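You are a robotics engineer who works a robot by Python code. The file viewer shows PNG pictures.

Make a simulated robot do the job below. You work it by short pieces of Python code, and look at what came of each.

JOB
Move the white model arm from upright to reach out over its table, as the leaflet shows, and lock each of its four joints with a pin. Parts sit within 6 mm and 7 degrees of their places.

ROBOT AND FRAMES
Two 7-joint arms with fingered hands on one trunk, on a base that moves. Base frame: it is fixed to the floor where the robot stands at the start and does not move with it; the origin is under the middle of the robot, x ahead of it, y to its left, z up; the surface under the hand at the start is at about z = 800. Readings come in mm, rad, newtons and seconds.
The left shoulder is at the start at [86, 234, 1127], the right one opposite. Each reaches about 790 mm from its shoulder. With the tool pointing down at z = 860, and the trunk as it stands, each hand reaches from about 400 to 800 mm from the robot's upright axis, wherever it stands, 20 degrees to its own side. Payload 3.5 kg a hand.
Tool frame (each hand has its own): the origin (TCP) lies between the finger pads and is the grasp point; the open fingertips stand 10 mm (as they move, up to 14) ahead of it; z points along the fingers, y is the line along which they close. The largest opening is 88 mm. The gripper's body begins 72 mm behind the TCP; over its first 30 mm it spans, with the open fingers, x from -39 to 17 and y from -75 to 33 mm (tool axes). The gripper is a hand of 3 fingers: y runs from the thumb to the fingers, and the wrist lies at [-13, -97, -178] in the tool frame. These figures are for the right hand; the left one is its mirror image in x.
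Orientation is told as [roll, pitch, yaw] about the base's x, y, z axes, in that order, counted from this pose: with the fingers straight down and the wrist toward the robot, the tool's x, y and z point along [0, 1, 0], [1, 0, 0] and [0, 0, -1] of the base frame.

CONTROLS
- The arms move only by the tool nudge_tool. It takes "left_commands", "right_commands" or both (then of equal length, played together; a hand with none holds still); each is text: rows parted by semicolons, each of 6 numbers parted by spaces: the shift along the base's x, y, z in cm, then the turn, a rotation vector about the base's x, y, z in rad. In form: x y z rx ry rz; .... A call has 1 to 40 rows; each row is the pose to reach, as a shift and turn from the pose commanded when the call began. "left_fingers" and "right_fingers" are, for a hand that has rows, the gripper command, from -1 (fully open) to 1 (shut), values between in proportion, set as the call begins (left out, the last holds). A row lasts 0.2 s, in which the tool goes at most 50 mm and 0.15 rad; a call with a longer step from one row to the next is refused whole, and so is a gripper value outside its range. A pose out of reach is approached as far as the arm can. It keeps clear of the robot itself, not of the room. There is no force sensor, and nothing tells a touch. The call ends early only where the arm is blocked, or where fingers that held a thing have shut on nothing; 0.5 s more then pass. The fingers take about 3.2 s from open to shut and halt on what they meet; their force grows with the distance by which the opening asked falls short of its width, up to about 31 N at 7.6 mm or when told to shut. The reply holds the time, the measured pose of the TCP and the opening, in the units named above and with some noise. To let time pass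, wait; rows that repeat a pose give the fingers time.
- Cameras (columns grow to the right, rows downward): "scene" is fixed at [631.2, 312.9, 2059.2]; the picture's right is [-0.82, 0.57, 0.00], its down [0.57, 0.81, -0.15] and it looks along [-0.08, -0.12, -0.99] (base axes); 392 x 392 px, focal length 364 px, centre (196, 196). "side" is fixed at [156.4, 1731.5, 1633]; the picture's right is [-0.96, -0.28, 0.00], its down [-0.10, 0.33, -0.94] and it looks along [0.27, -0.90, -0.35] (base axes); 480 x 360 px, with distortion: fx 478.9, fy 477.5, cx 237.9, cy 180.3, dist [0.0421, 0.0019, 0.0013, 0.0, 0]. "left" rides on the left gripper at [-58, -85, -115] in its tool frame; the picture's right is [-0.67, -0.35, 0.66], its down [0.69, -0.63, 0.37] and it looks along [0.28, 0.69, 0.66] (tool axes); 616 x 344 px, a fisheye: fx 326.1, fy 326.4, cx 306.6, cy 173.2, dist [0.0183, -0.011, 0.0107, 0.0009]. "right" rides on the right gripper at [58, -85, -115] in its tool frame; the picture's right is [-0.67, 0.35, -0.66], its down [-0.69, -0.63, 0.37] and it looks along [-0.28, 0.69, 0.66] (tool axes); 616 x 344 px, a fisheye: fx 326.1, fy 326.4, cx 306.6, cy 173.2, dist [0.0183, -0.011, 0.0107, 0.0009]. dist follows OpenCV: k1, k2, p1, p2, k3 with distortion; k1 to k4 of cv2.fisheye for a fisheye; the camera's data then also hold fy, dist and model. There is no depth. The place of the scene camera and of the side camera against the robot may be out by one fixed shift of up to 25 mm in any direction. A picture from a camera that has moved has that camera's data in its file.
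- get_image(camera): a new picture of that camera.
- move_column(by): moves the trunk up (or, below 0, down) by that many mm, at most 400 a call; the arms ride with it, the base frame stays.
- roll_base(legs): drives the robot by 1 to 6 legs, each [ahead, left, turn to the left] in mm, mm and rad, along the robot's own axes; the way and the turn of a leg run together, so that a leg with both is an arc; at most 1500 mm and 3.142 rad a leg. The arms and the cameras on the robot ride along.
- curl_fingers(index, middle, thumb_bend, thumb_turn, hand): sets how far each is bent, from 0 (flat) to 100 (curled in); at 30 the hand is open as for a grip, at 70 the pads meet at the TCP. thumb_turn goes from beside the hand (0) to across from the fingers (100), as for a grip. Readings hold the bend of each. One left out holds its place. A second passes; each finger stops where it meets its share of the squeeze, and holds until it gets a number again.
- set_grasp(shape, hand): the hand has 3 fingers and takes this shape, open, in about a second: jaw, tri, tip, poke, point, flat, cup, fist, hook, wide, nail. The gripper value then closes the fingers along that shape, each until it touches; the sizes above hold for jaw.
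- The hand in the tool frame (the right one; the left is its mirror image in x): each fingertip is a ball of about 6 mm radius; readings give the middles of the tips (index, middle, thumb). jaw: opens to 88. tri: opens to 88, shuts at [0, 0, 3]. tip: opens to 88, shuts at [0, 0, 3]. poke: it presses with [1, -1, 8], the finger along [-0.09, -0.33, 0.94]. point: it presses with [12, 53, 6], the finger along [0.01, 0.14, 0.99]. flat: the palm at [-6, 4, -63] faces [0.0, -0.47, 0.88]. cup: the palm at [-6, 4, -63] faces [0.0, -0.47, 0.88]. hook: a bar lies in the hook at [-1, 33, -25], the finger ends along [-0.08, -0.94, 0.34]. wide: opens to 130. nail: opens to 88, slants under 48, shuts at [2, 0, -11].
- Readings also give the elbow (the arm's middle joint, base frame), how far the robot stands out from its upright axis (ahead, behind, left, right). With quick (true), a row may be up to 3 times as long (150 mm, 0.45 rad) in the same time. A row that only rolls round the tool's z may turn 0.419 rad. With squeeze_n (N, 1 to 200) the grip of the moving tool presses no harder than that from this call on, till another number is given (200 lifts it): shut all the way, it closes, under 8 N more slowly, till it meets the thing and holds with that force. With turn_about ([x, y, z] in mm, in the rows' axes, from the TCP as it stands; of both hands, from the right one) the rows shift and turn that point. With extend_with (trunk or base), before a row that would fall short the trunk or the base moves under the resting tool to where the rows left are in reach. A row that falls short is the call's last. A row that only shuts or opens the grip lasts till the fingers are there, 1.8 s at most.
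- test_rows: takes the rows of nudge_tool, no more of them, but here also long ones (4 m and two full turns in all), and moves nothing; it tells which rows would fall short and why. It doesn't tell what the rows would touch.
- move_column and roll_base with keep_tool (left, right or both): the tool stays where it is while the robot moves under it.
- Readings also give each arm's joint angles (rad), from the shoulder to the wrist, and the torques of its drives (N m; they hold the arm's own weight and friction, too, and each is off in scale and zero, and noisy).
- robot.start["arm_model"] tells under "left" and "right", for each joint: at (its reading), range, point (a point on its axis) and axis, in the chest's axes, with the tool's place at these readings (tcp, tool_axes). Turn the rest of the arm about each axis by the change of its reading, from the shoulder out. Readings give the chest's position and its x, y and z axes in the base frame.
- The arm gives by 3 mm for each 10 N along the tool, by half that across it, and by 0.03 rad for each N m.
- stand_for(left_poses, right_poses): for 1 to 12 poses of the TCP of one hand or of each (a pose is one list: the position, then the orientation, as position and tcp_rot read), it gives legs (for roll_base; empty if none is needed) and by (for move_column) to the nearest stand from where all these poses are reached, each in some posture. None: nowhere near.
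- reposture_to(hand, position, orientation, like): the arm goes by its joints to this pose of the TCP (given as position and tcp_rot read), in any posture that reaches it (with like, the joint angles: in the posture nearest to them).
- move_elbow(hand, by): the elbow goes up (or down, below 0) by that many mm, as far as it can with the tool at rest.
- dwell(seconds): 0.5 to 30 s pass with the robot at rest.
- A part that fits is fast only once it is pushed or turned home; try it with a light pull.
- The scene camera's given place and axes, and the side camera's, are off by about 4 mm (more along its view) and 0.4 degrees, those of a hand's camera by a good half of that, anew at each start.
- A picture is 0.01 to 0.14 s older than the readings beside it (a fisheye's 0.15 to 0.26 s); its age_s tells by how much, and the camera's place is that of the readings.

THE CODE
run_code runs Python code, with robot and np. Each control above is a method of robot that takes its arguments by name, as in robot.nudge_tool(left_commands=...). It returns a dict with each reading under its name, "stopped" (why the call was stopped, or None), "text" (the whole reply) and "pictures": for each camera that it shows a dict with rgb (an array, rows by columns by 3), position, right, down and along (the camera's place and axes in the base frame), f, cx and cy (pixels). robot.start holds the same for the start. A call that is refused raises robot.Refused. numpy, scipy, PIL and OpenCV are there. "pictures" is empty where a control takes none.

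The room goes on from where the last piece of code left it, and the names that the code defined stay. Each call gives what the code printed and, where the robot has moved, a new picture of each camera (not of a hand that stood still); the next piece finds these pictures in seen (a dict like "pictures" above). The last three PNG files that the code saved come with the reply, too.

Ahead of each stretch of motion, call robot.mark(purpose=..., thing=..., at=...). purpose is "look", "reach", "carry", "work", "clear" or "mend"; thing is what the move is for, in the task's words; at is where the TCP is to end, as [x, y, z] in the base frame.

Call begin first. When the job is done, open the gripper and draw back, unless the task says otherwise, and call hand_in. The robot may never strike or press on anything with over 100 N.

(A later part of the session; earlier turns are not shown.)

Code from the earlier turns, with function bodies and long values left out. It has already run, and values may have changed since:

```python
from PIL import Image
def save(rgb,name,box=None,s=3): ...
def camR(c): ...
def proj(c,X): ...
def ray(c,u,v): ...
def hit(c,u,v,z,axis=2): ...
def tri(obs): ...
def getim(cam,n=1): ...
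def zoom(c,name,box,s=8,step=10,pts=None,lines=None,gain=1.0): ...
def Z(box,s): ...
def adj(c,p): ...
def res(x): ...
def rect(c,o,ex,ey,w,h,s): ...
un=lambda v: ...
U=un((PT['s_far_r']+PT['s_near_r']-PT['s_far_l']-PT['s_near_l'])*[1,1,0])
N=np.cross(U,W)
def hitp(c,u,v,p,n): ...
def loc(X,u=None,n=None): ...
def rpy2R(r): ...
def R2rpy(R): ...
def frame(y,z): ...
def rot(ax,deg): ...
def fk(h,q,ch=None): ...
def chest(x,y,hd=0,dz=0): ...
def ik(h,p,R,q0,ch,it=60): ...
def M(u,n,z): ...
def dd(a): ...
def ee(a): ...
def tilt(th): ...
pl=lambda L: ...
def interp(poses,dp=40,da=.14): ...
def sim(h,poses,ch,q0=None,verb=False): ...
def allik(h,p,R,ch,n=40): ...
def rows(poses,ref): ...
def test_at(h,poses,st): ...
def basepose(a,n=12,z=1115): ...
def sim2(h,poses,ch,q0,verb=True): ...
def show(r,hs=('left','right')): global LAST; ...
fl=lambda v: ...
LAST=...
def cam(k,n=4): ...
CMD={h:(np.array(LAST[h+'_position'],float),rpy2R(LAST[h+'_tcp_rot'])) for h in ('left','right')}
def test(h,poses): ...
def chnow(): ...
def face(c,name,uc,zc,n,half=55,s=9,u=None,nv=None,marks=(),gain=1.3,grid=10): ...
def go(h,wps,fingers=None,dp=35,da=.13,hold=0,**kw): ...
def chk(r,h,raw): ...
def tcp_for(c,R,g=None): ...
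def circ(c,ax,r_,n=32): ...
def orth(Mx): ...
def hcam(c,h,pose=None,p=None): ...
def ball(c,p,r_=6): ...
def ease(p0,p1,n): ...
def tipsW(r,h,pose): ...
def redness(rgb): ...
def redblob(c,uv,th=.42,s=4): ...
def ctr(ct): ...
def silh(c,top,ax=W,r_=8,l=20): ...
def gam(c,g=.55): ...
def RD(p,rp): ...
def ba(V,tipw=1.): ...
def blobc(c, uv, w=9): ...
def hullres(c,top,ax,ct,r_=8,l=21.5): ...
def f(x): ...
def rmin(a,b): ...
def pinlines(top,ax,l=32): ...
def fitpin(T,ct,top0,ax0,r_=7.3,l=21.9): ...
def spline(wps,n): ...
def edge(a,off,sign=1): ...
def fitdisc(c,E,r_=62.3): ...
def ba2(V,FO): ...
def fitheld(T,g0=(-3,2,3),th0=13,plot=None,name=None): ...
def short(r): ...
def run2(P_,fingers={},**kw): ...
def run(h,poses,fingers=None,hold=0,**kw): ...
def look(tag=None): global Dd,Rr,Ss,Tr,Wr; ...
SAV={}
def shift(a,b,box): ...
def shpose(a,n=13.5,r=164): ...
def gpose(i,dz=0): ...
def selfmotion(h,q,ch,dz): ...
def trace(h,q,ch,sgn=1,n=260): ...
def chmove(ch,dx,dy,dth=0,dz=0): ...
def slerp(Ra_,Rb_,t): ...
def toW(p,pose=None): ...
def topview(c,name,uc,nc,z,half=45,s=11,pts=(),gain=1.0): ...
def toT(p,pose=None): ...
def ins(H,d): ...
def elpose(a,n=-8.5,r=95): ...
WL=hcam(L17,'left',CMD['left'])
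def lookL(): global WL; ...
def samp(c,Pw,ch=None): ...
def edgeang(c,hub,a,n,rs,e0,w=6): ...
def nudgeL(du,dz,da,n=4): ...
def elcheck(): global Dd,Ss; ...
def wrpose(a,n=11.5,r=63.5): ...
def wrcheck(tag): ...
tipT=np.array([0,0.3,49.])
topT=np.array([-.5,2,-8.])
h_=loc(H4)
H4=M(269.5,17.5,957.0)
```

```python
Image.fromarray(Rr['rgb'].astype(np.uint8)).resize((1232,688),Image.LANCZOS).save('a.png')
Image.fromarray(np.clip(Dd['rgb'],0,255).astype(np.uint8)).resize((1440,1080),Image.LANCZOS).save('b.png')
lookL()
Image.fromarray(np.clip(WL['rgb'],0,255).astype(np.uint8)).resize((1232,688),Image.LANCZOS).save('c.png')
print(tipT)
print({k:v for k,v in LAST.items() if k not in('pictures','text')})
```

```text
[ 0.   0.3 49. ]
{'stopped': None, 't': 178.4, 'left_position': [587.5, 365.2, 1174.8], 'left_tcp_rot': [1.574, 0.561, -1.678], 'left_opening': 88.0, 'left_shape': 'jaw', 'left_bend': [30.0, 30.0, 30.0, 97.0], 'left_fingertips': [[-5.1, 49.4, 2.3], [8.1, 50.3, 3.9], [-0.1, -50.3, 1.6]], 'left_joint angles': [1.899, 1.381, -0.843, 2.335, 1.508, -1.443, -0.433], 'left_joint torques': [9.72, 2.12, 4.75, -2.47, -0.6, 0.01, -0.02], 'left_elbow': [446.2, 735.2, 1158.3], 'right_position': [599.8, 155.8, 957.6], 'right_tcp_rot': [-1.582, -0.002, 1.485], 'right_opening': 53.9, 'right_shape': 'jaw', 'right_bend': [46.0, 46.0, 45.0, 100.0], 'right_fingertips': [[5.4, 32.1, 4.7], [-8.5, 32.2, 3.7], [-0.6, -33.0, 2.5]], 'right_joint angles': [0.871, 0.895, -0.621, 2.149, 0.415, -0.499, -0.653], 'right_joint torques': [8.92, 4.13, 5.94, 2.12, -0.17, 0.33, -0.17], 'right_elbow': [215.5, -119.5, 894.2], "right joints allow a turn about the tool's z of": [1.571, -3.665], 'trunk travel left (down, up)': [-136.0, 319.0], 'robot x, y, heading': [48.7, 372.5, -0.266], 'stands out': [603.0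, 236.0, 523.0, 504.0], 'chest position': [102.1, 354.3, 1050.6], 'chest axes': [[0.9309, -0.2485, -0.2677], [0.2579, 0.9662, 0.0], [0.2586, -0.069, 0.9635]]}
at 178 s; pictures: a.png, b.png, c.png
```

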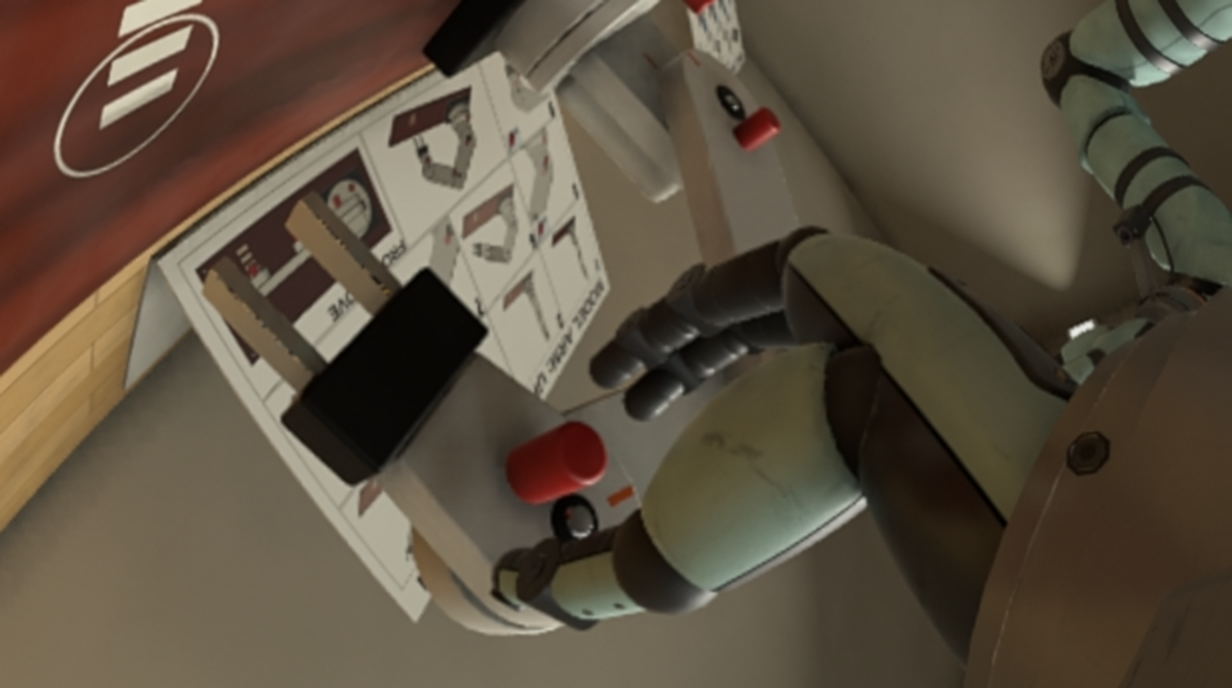

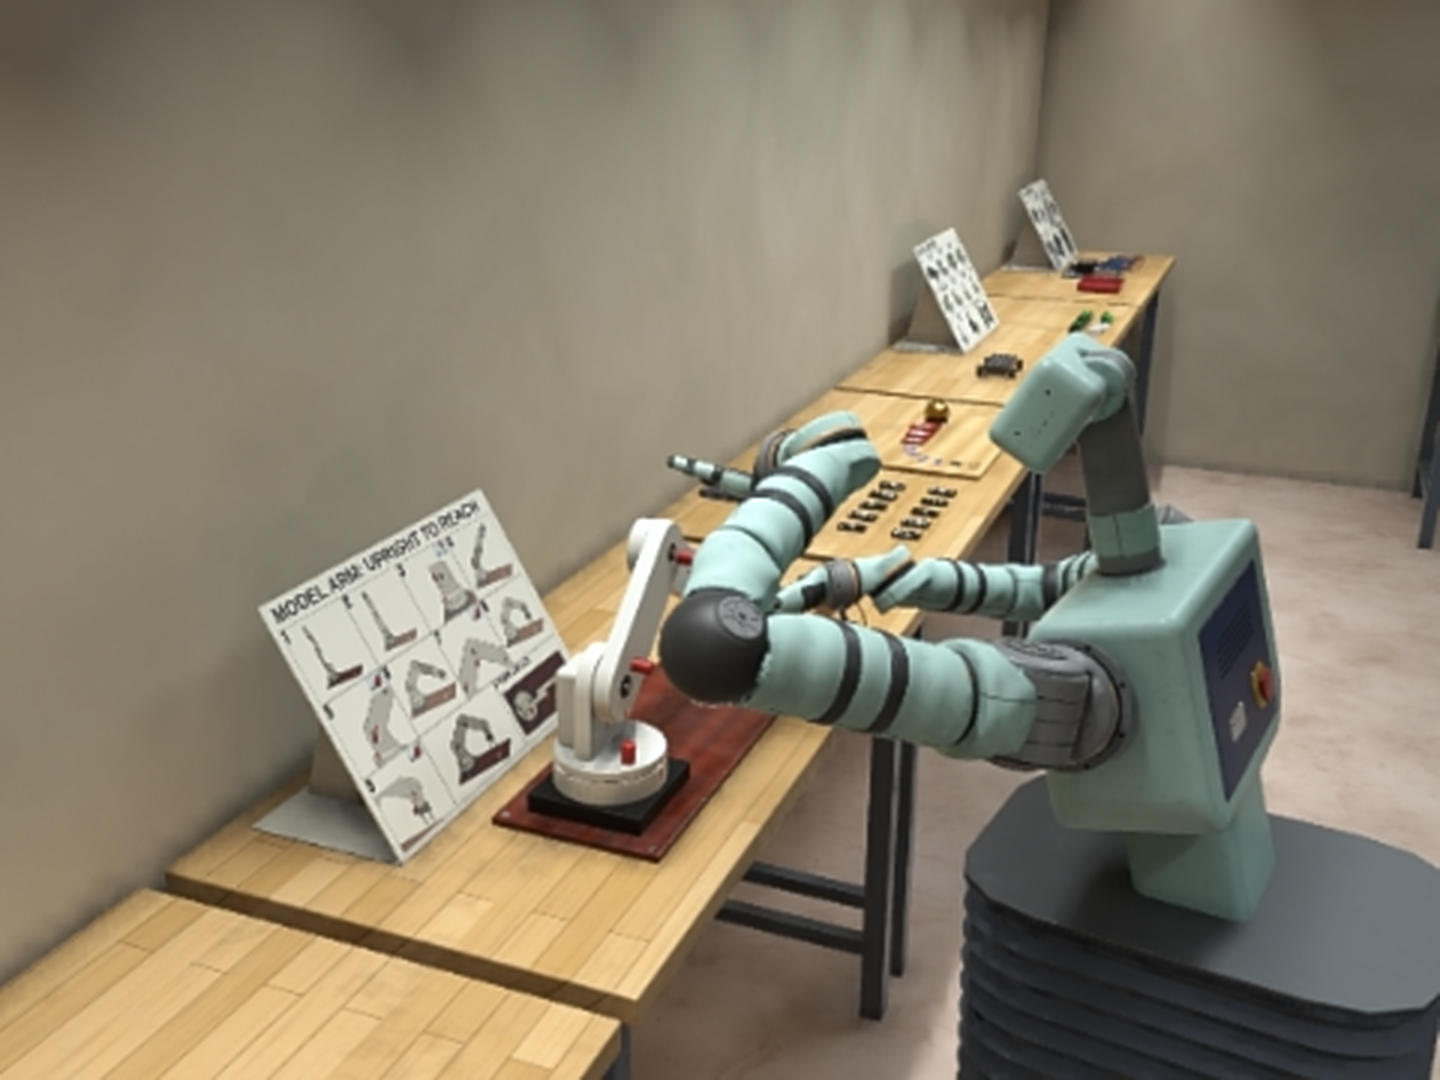

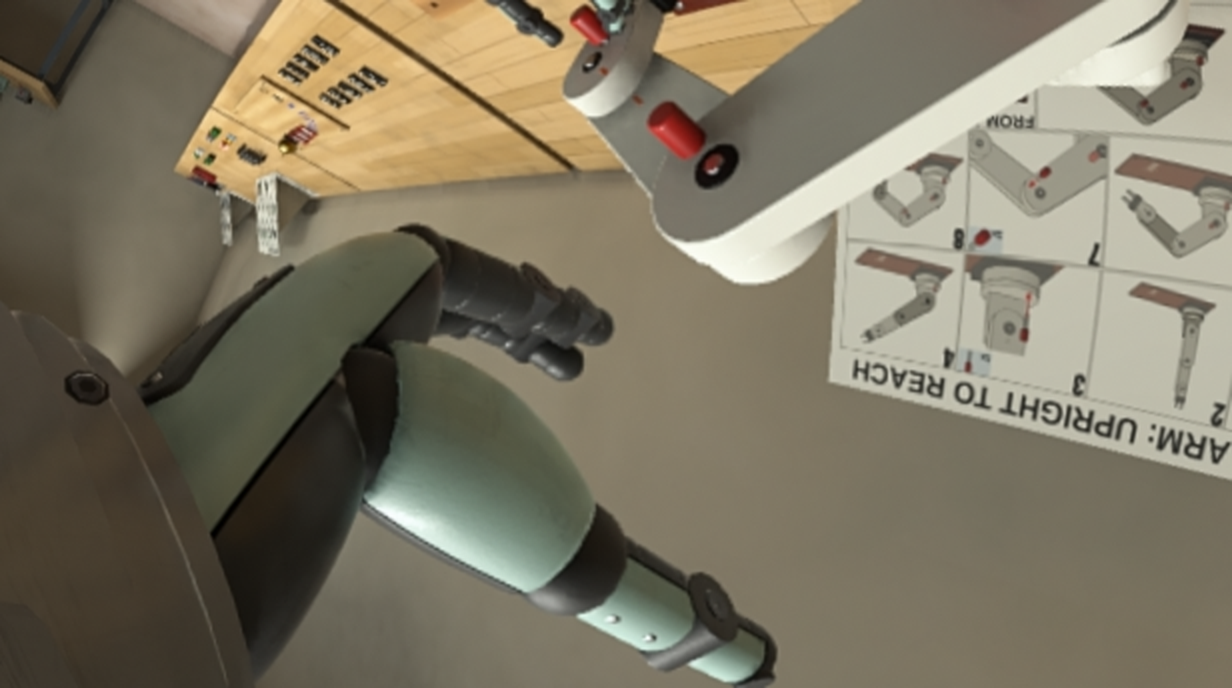

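```python
Rp=CMD['right'][1]
def press(u,z,n,tip=np.array([3.0,4.0,9.0])): return (M(u,n,z)-Rp@tip,Rp)
p1=press(269.5,956,44); p2=press(269.5,956,34.0)
print(loc(p1[0]),loc(p2[0]))
robot.mark(purpose='reach',thing='wrist pin',at=fl(p1[0]))
c0=CMD['right']; mid=(c0[0]+11*N,Rp)
run('right',spline([c0,mid,p1],7),fingers=1,hold=2,squeeze_n=20)
look('z1')
print(LAST['right_fingertips'])
topview(Ss,'a.png',270,30,955,half=45,s=11)
Image.fromarray(Rr['rgb'].astype(np.uint8)).resize((1232,688),Image.LANCZOS).save('b.png')
```

```text
[273.72  52.92 958.92] [273.72  42.92 958.92]
t 180.7 stopped None
right [583.4, 154.7, 959.6] [274.05  52.16 959.6 ] [-1.584, -0.002, 1.485] open 0.0 q [0.834, 0.916, -0.597, 2.211, 0.415, -0.529, -0.635] tq [8.29, 3.67, 6.07, 2.18, -0.2, 0.22, -0.18] tips [[5.2, 1.9, 3.3], [-9.0, 4.1, 1.8], [-0.1, -5.8, 2.5]]
  err [ 0.72 -0.42  0.68] [ 0.1  -0.26 -0.04]
[[5.2, 1.9, 3.3], [-9.0, 4.1, 1.8], [-0.1, -5.8, 2.5]]
at 181 s; pictures: scene, right, side, a.png, b.png
```

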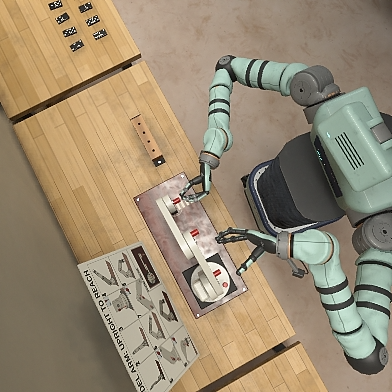

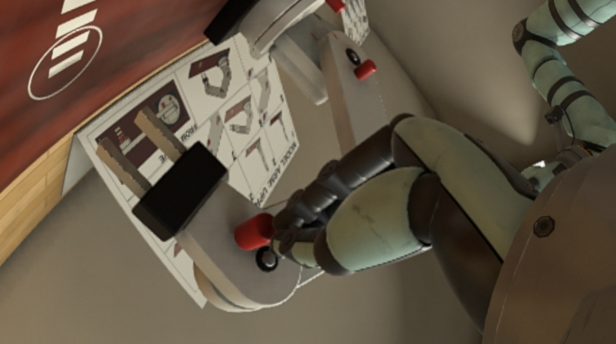

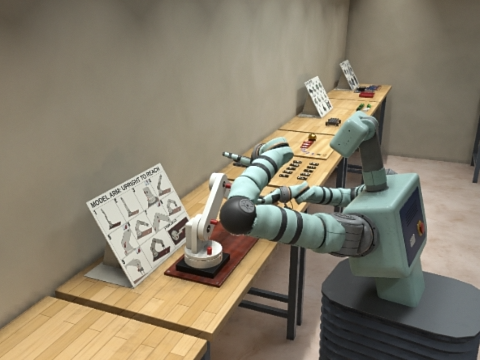

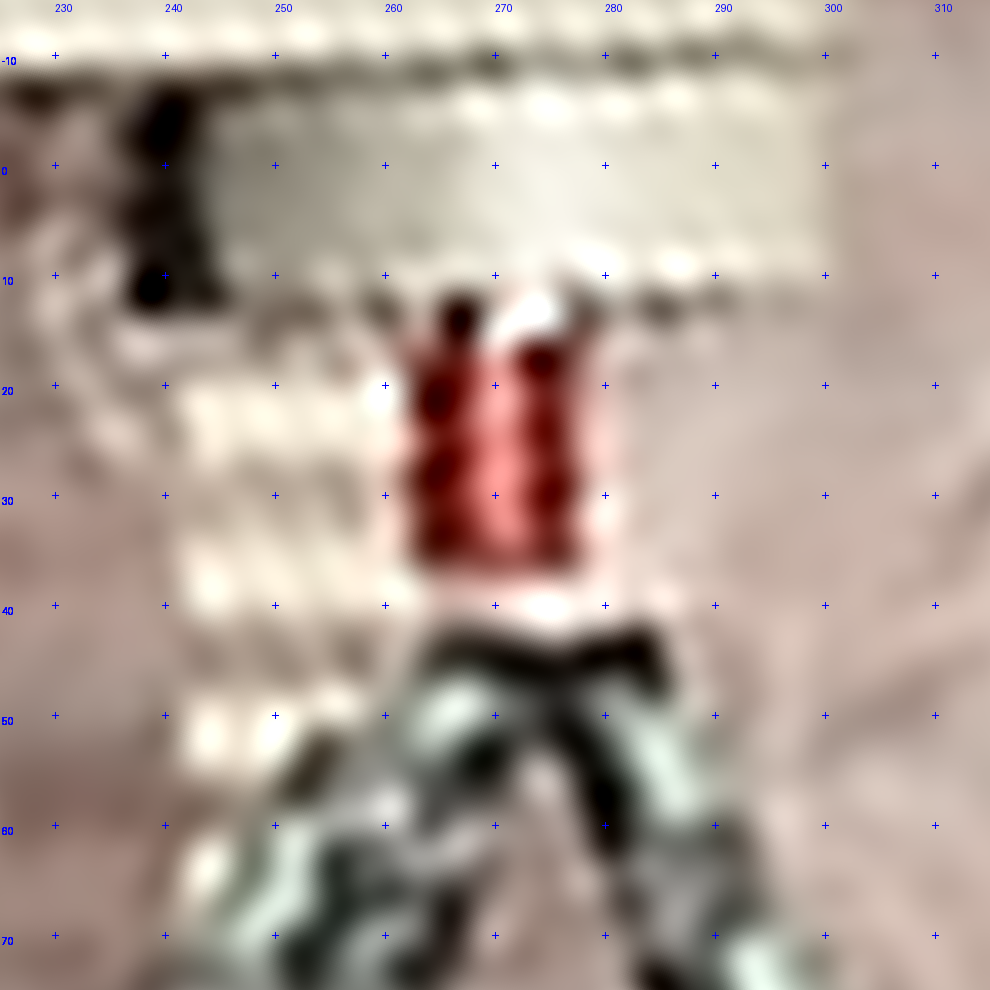

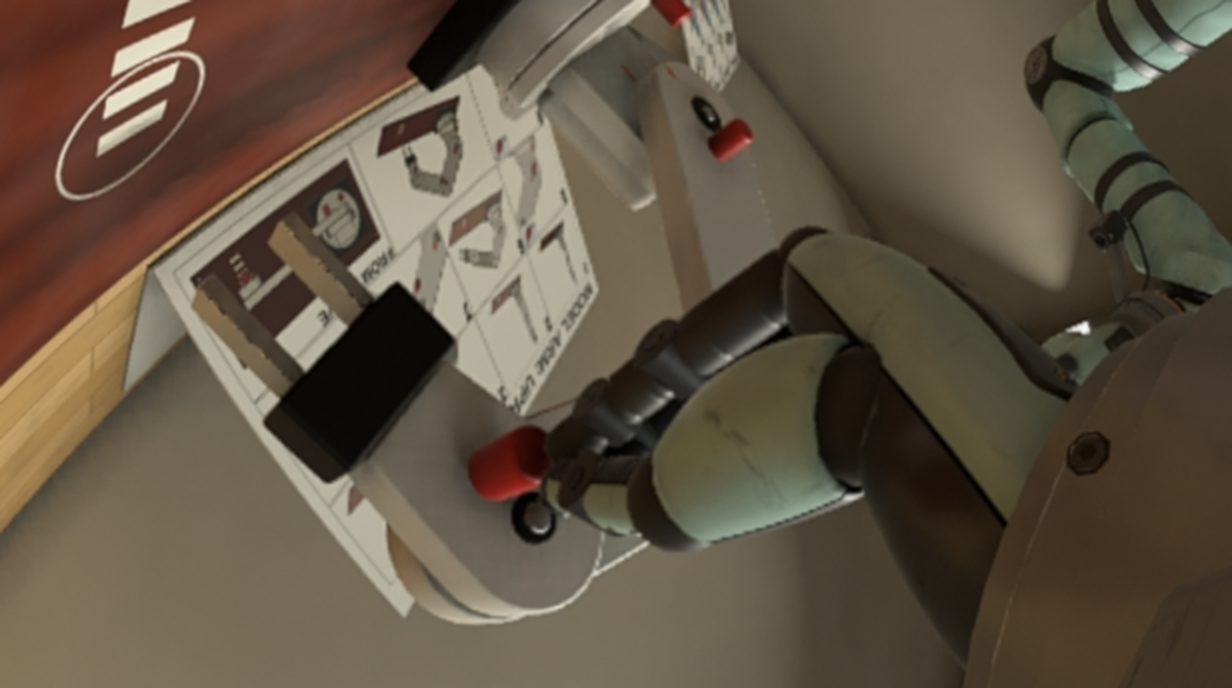

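```python
c0=CMD['right']; tq0=np.array(LAST['right_joint torques'])
pa=(c0[0]-4*N-2*U,Rp); pb=(c0[0]-9.5*N-2*U,Rp)
robot.mark(purpose='work',thing='wrist pin',at=fl(pb[0]))
run('right',spline([c0,pa,pb],6),hold=1)
print(np.array(LAST['right_joint torques'])-tq0)
look('z2')
topview(Ss,'a.png',270,30,955,half=45,s=11)
Image.fromarray(Rr['rgb'].astype(np.uint8)).resize((1232,688),Image.LANCZOS).save('b.png')
```

```text
t 182.4 stopped None
right [592.6, 156.5, 958.3] [271.26  43.22 958.3 ] [-1.582, -0.002, 1.485] open 0.0 q [0.857, 0.906, -0.611, 2.18, 0.417, -0.518, -0.641] tq [8.97, 4.53, 6.42, 1.89, -0.28, 0.17, -0.2] tips [[6.5, 2.5, 4.2], [-8.9, 3.3, 2.7], [-1.3, -3.4, 1.0]]
  err [ 0.26  0.44 -0.62] [ 0.11 -0.15 -0.04]
[ 0.68  0.86  0.35 -0.29 -0.08 -0.05 -0.02]
at 182 s; pictures: scene, right, side, a.png, b.png
```

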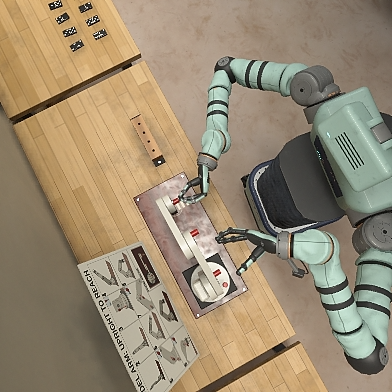

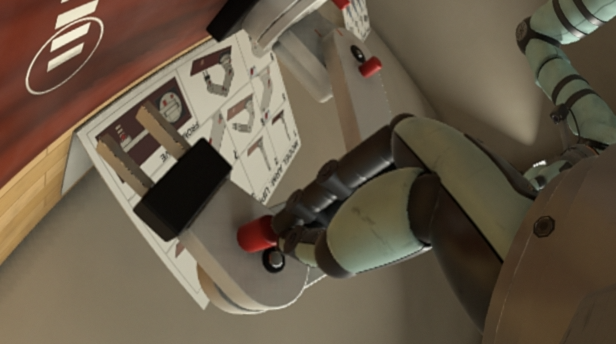

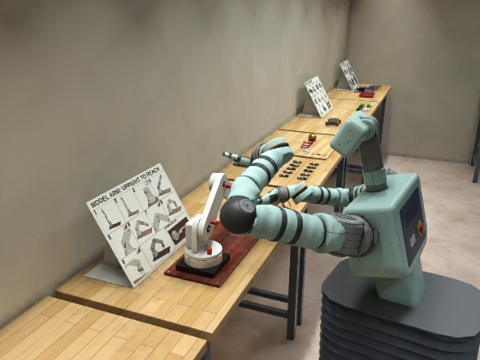

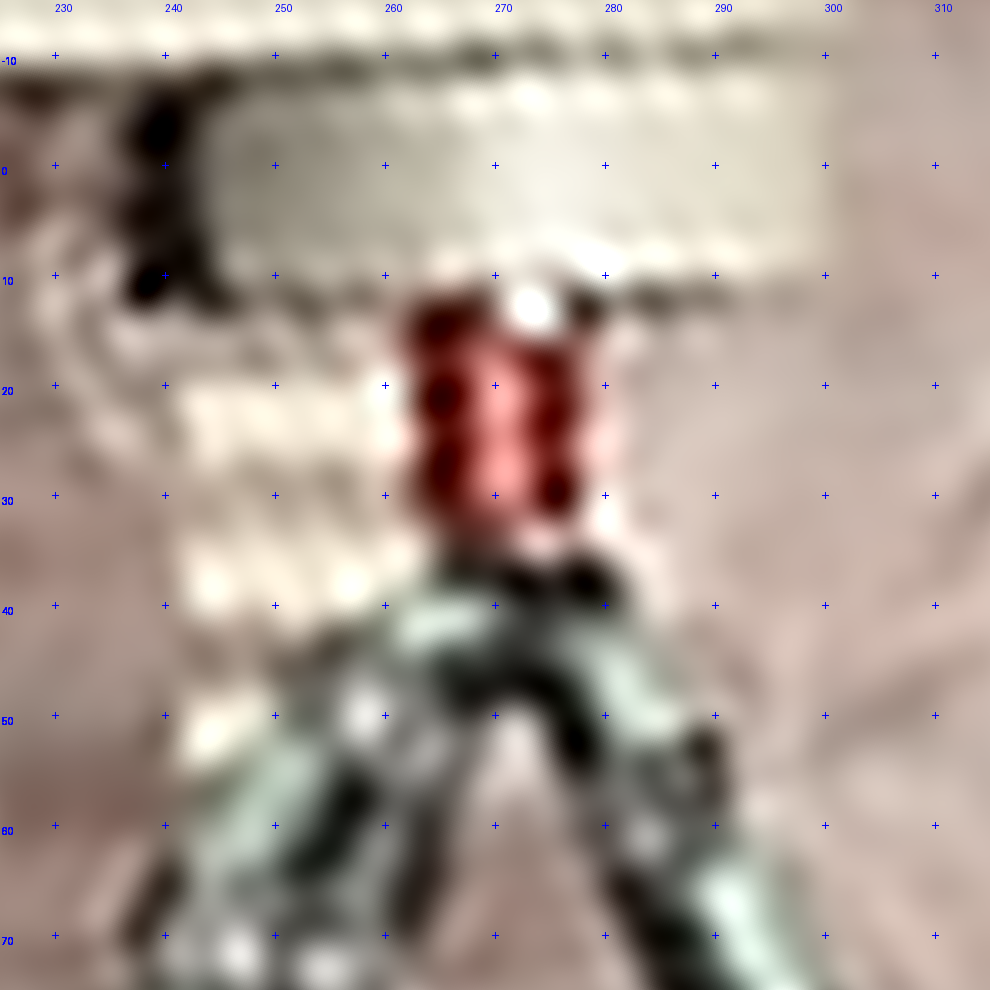

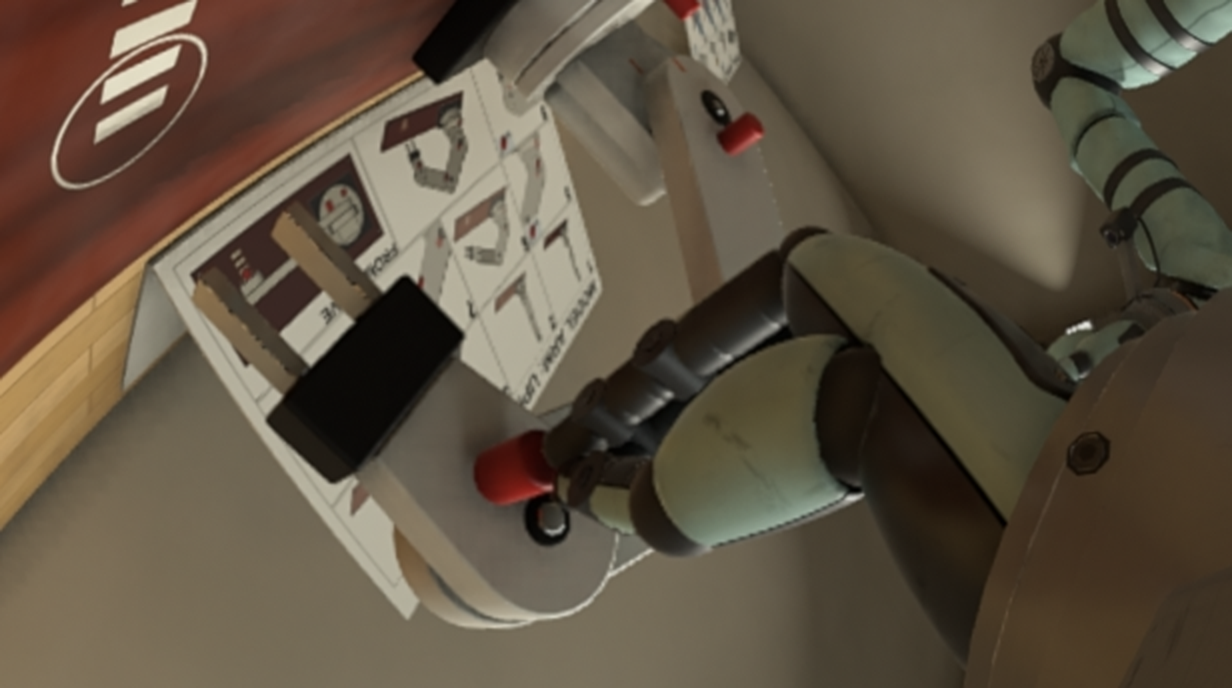

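```python
face(Wr,'a.png',270,940,11.5,half=70,s=7,gain=1.8)
print(np.round(wrpose(180)[1],3),np.round(Rp,3))
```

```text
[[-0.    0.11  0.99]
 [-0.    0.99 -0.11]
 [-1.   -0.   -0.  ]] [[ 0.01  0.09  1.  ]
 [-0.    1.   -0.09]
 [-1.   -0.    0.01]]
at 182 s; pictures: a.png
```

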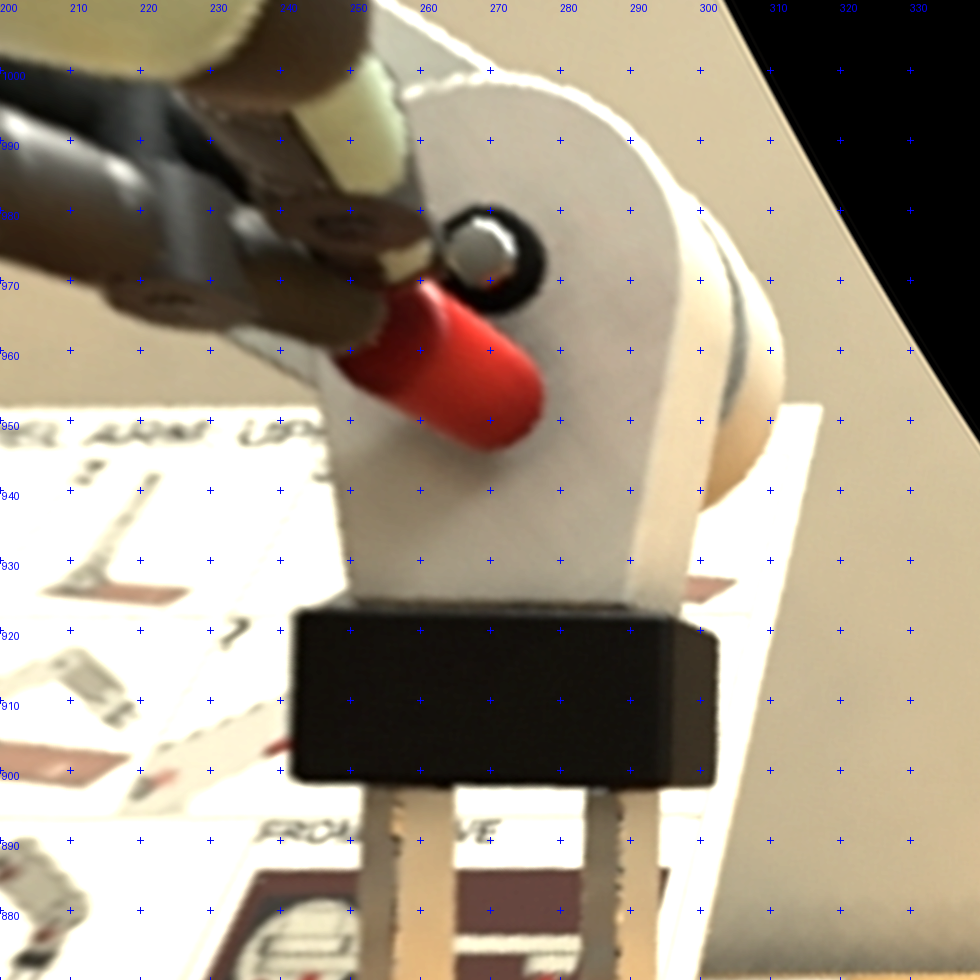

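```python
c0=CMD['right']; l0=loc(c0[0])
ns=[46.5,49,50,50,49,47,44,40.5,36.5,32,27,20.5,13.5,7.5,4.5]
ps=[]
for i,n_ in enumerate(ns):
    t=np.clip((i-1)/9,0,1); s=3*t*t-2*t**3
    ps.append((M(l0[0]+(270-l0[0])*s,n_,l0[2]+(946-l0[2])*s),Rp))
robot.mark(purpose='reach',thing='model arm, wrist link',at=fl(ps[-1][0]))
run('right',ps,fingers=-0.55)
look('z3')
topview(Ss,'a.png',270,15,955,half=50,s=10)
Image.fromarray(Rr['rgb'].astype(np.uint8)).resize((1232,688),Image.LANCZOS).save('b.png')
```

```text
t 185.8 stopped None
right [629.8, 152.3, 947.7] [271.36   5.78 947.7 ] [-1.584, -0.002, 1.485] open 72.8 q [0.932, 0.866, -0.672, 2.016, 0.398, -0.412, -0.684] tq [9.43, 3.97, 6.59, 2.9, -0.08, 0.22, -0.13] tips [[3.8, 36.9, 6.0], [-9.4, 40.7, 3.3], [0.6, -40.8, 3.5]]
  err [-1.42 -1.21  1.7 ] [ 0.1  -0.26 -0.04]
at 186 s; pictures: scene, right, side, a.png, b.png
```

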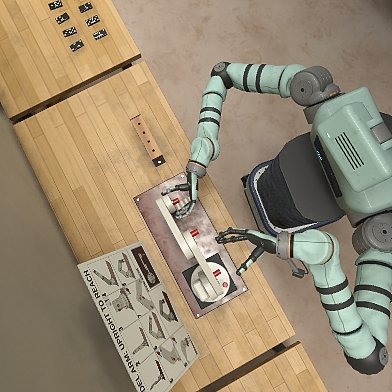

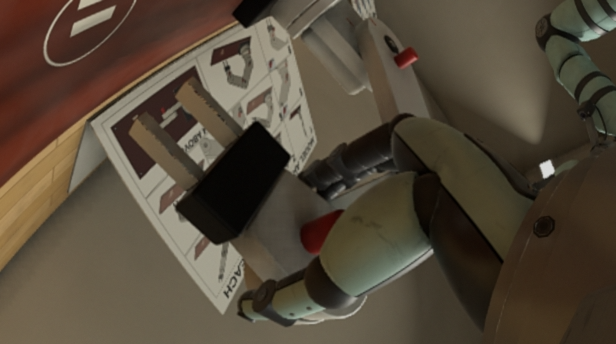

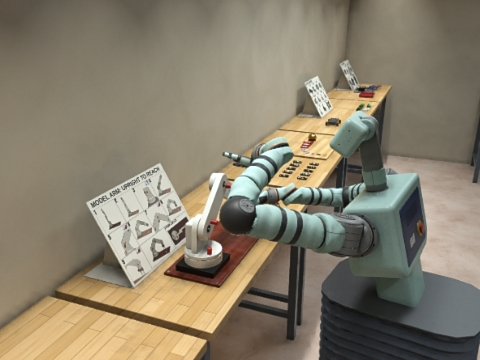

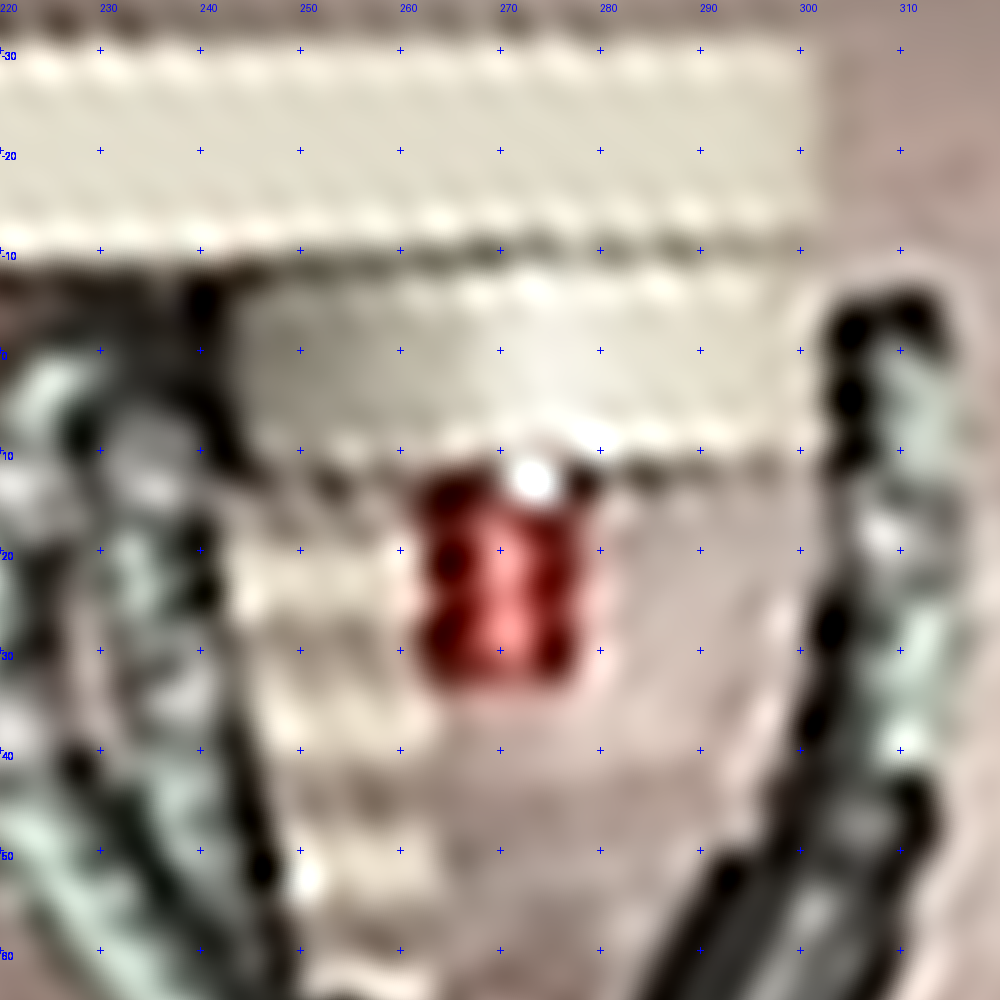

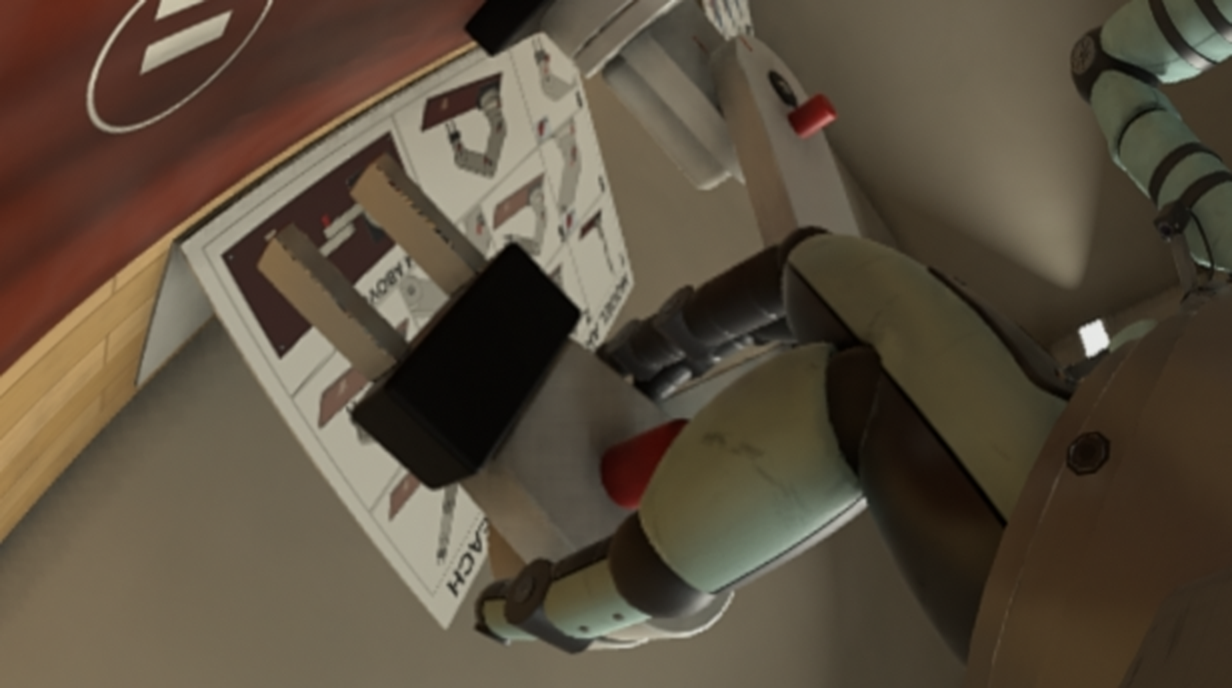

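```python
c0=CMD['right']
run('right',[c0],fingers=0.3,squeeze_n=12)
pe=(c0[0]+6.5*N,Rp)
robot.mark(purpose='work',thing='model arm, wrist link',at=fl(pe[0]))
run('right',ease(c0,pe,5))
look('z4')
topview(Ss,'a.png',270,15,955,half=50,s=10)
topview(Ss,'b.png',140,0,1000,half=190,s=2.6)
```

```text
t 187.2 stopped None
right [629.7, 152.0, 947.6] [271.67   5.85 947.6 ] [-1.584, -0.002, 1.485] open 43.0 q [0.934, 0.866, -0.672, 2.016, 0.398, -0.41, -0.686] tq [10.4, 3.98, 6.35, 2.69, -0.08, 0.45, -0.16] tips [[4.4, 26.5, 2.0], [-9.4, 29.4, 4.1], [0.6, -27.9, 2.5]]
  err [-1.52 -1.51  1.6 ] [ 0.1  -0.26 -0.04]
t 188.9 stopped None
right [624.3, 154.0, 945.4] [270.27  11.43 945.4 ] [-1.584, -0.002, 1.484] open 42.5 q [0.913, 0.864, -0.663, 2.037, 0.387, -0.422, -0.682] tq [8.04, 3.89, 5.79, 1.92, -0.01, 0.12, -0.13] tips [[5.2, 25.8, 3.0], [-8.6, 27.6, 4.0], [0.3, -28.5, 2.1]]
  err [-0.46 -0.22 -0.6 ] [ 0.1  -0.26 -0.1 ]
at 189 s; pictures: scene, right, side, a.png, b.png
```

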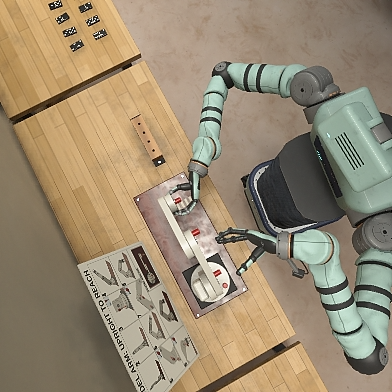

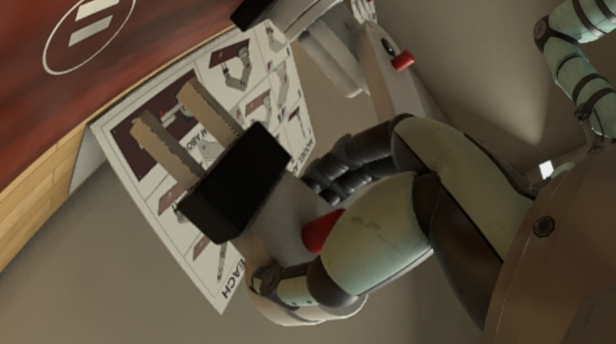

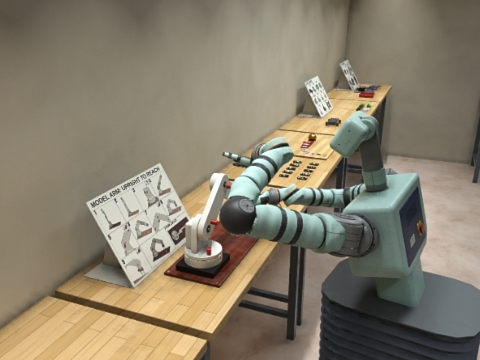

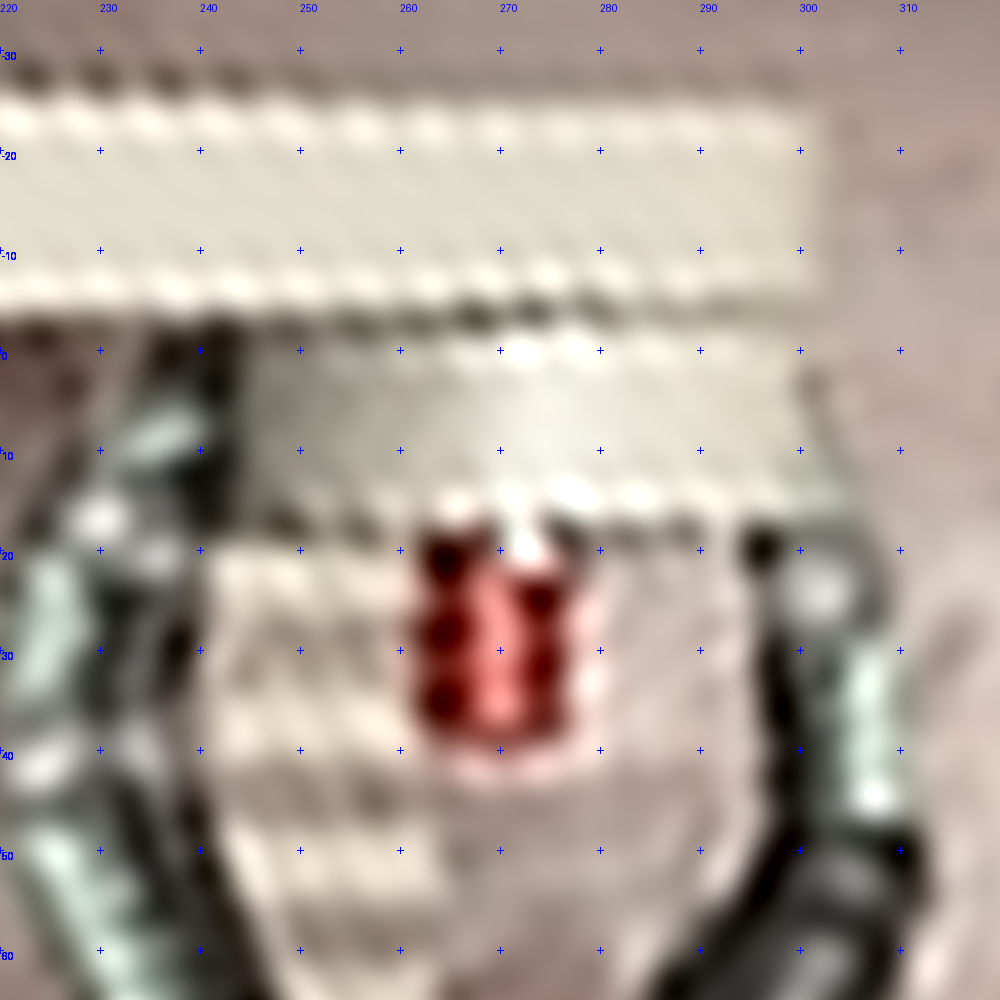

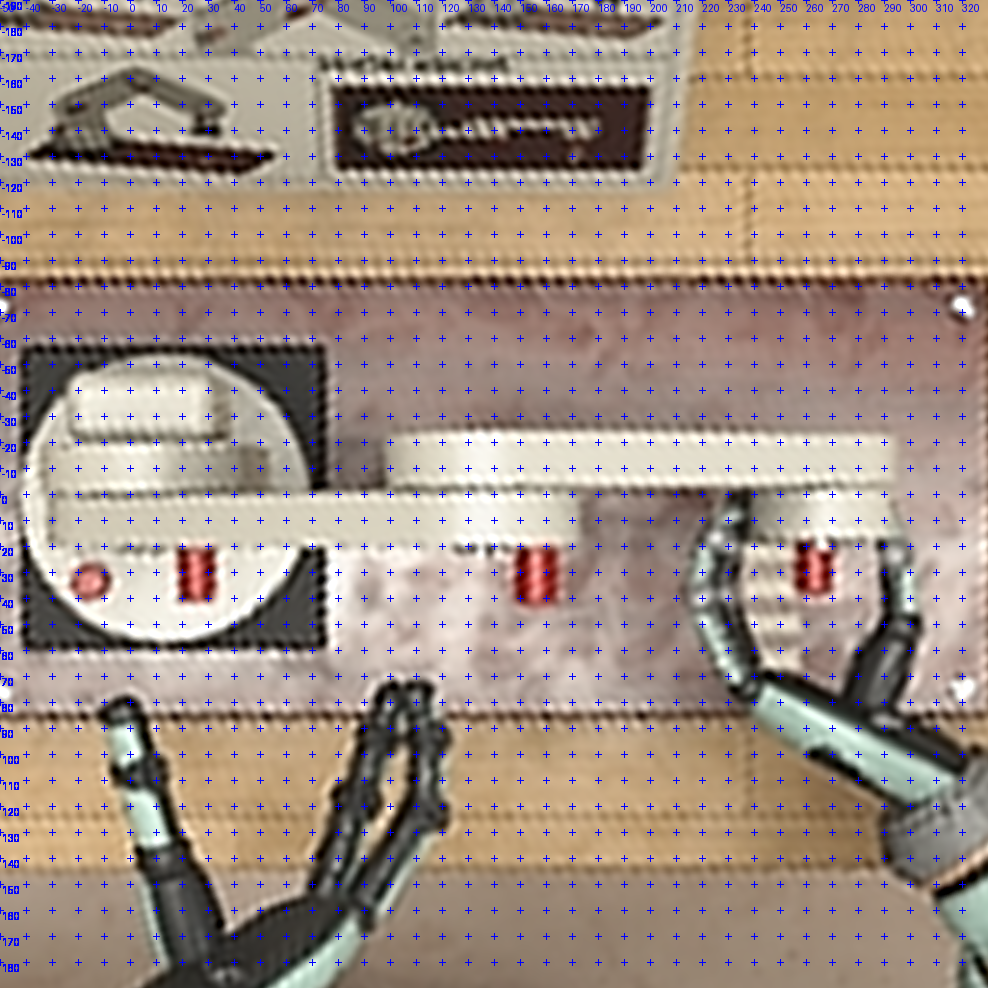

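```python
c0=CMD['right']
pe=(M(300,125,955),Rp)
ps=[c0]*4+spline([c0,(M(271,60,947),Rp),pe],10)
print(test('right',ps))
robot.mark(purpose='clear',thing='model arm',at=fl(pe[0]))
run('right',ps,fingers=-1,squeeze_n=200)
look('z5')
topview(Ss,'a.png',140,0,1000,half=190,s=2.6)
face(Wr,'b.png',250,915,17.5,half=110,s=4.5,gain=1.6,grid=20)
Image.fromarray(Rr['rgb'].astype(np.uint8)).resize((1232,688),Image.LANCZOS).save('c.png')
```

```text
every row is in reach
t 193.6 stopped None
right [509.8, 136.8, 956.7] [299.9  123.36 956.7 ] [-1.582, -0.002, 1.485] open 83.2 q [0.576, 1.031, -0.452, 2.452, 0.38, -0.536, -0.606] tq [5.43, 4.27, 5.15, 2.21, -0.21, 0.28, -0.21] tips [[4.3, 49.2, 1.1], [-9.9, 50.5, 3.2], [0.1, -50.0, 1.3]]
  err [ 1.64 -0.08  1.7 ] [ 0.11 -0.15 -0.04]
at 194 s; pictures: scene, right, side, a.png, b.png, c.png
```

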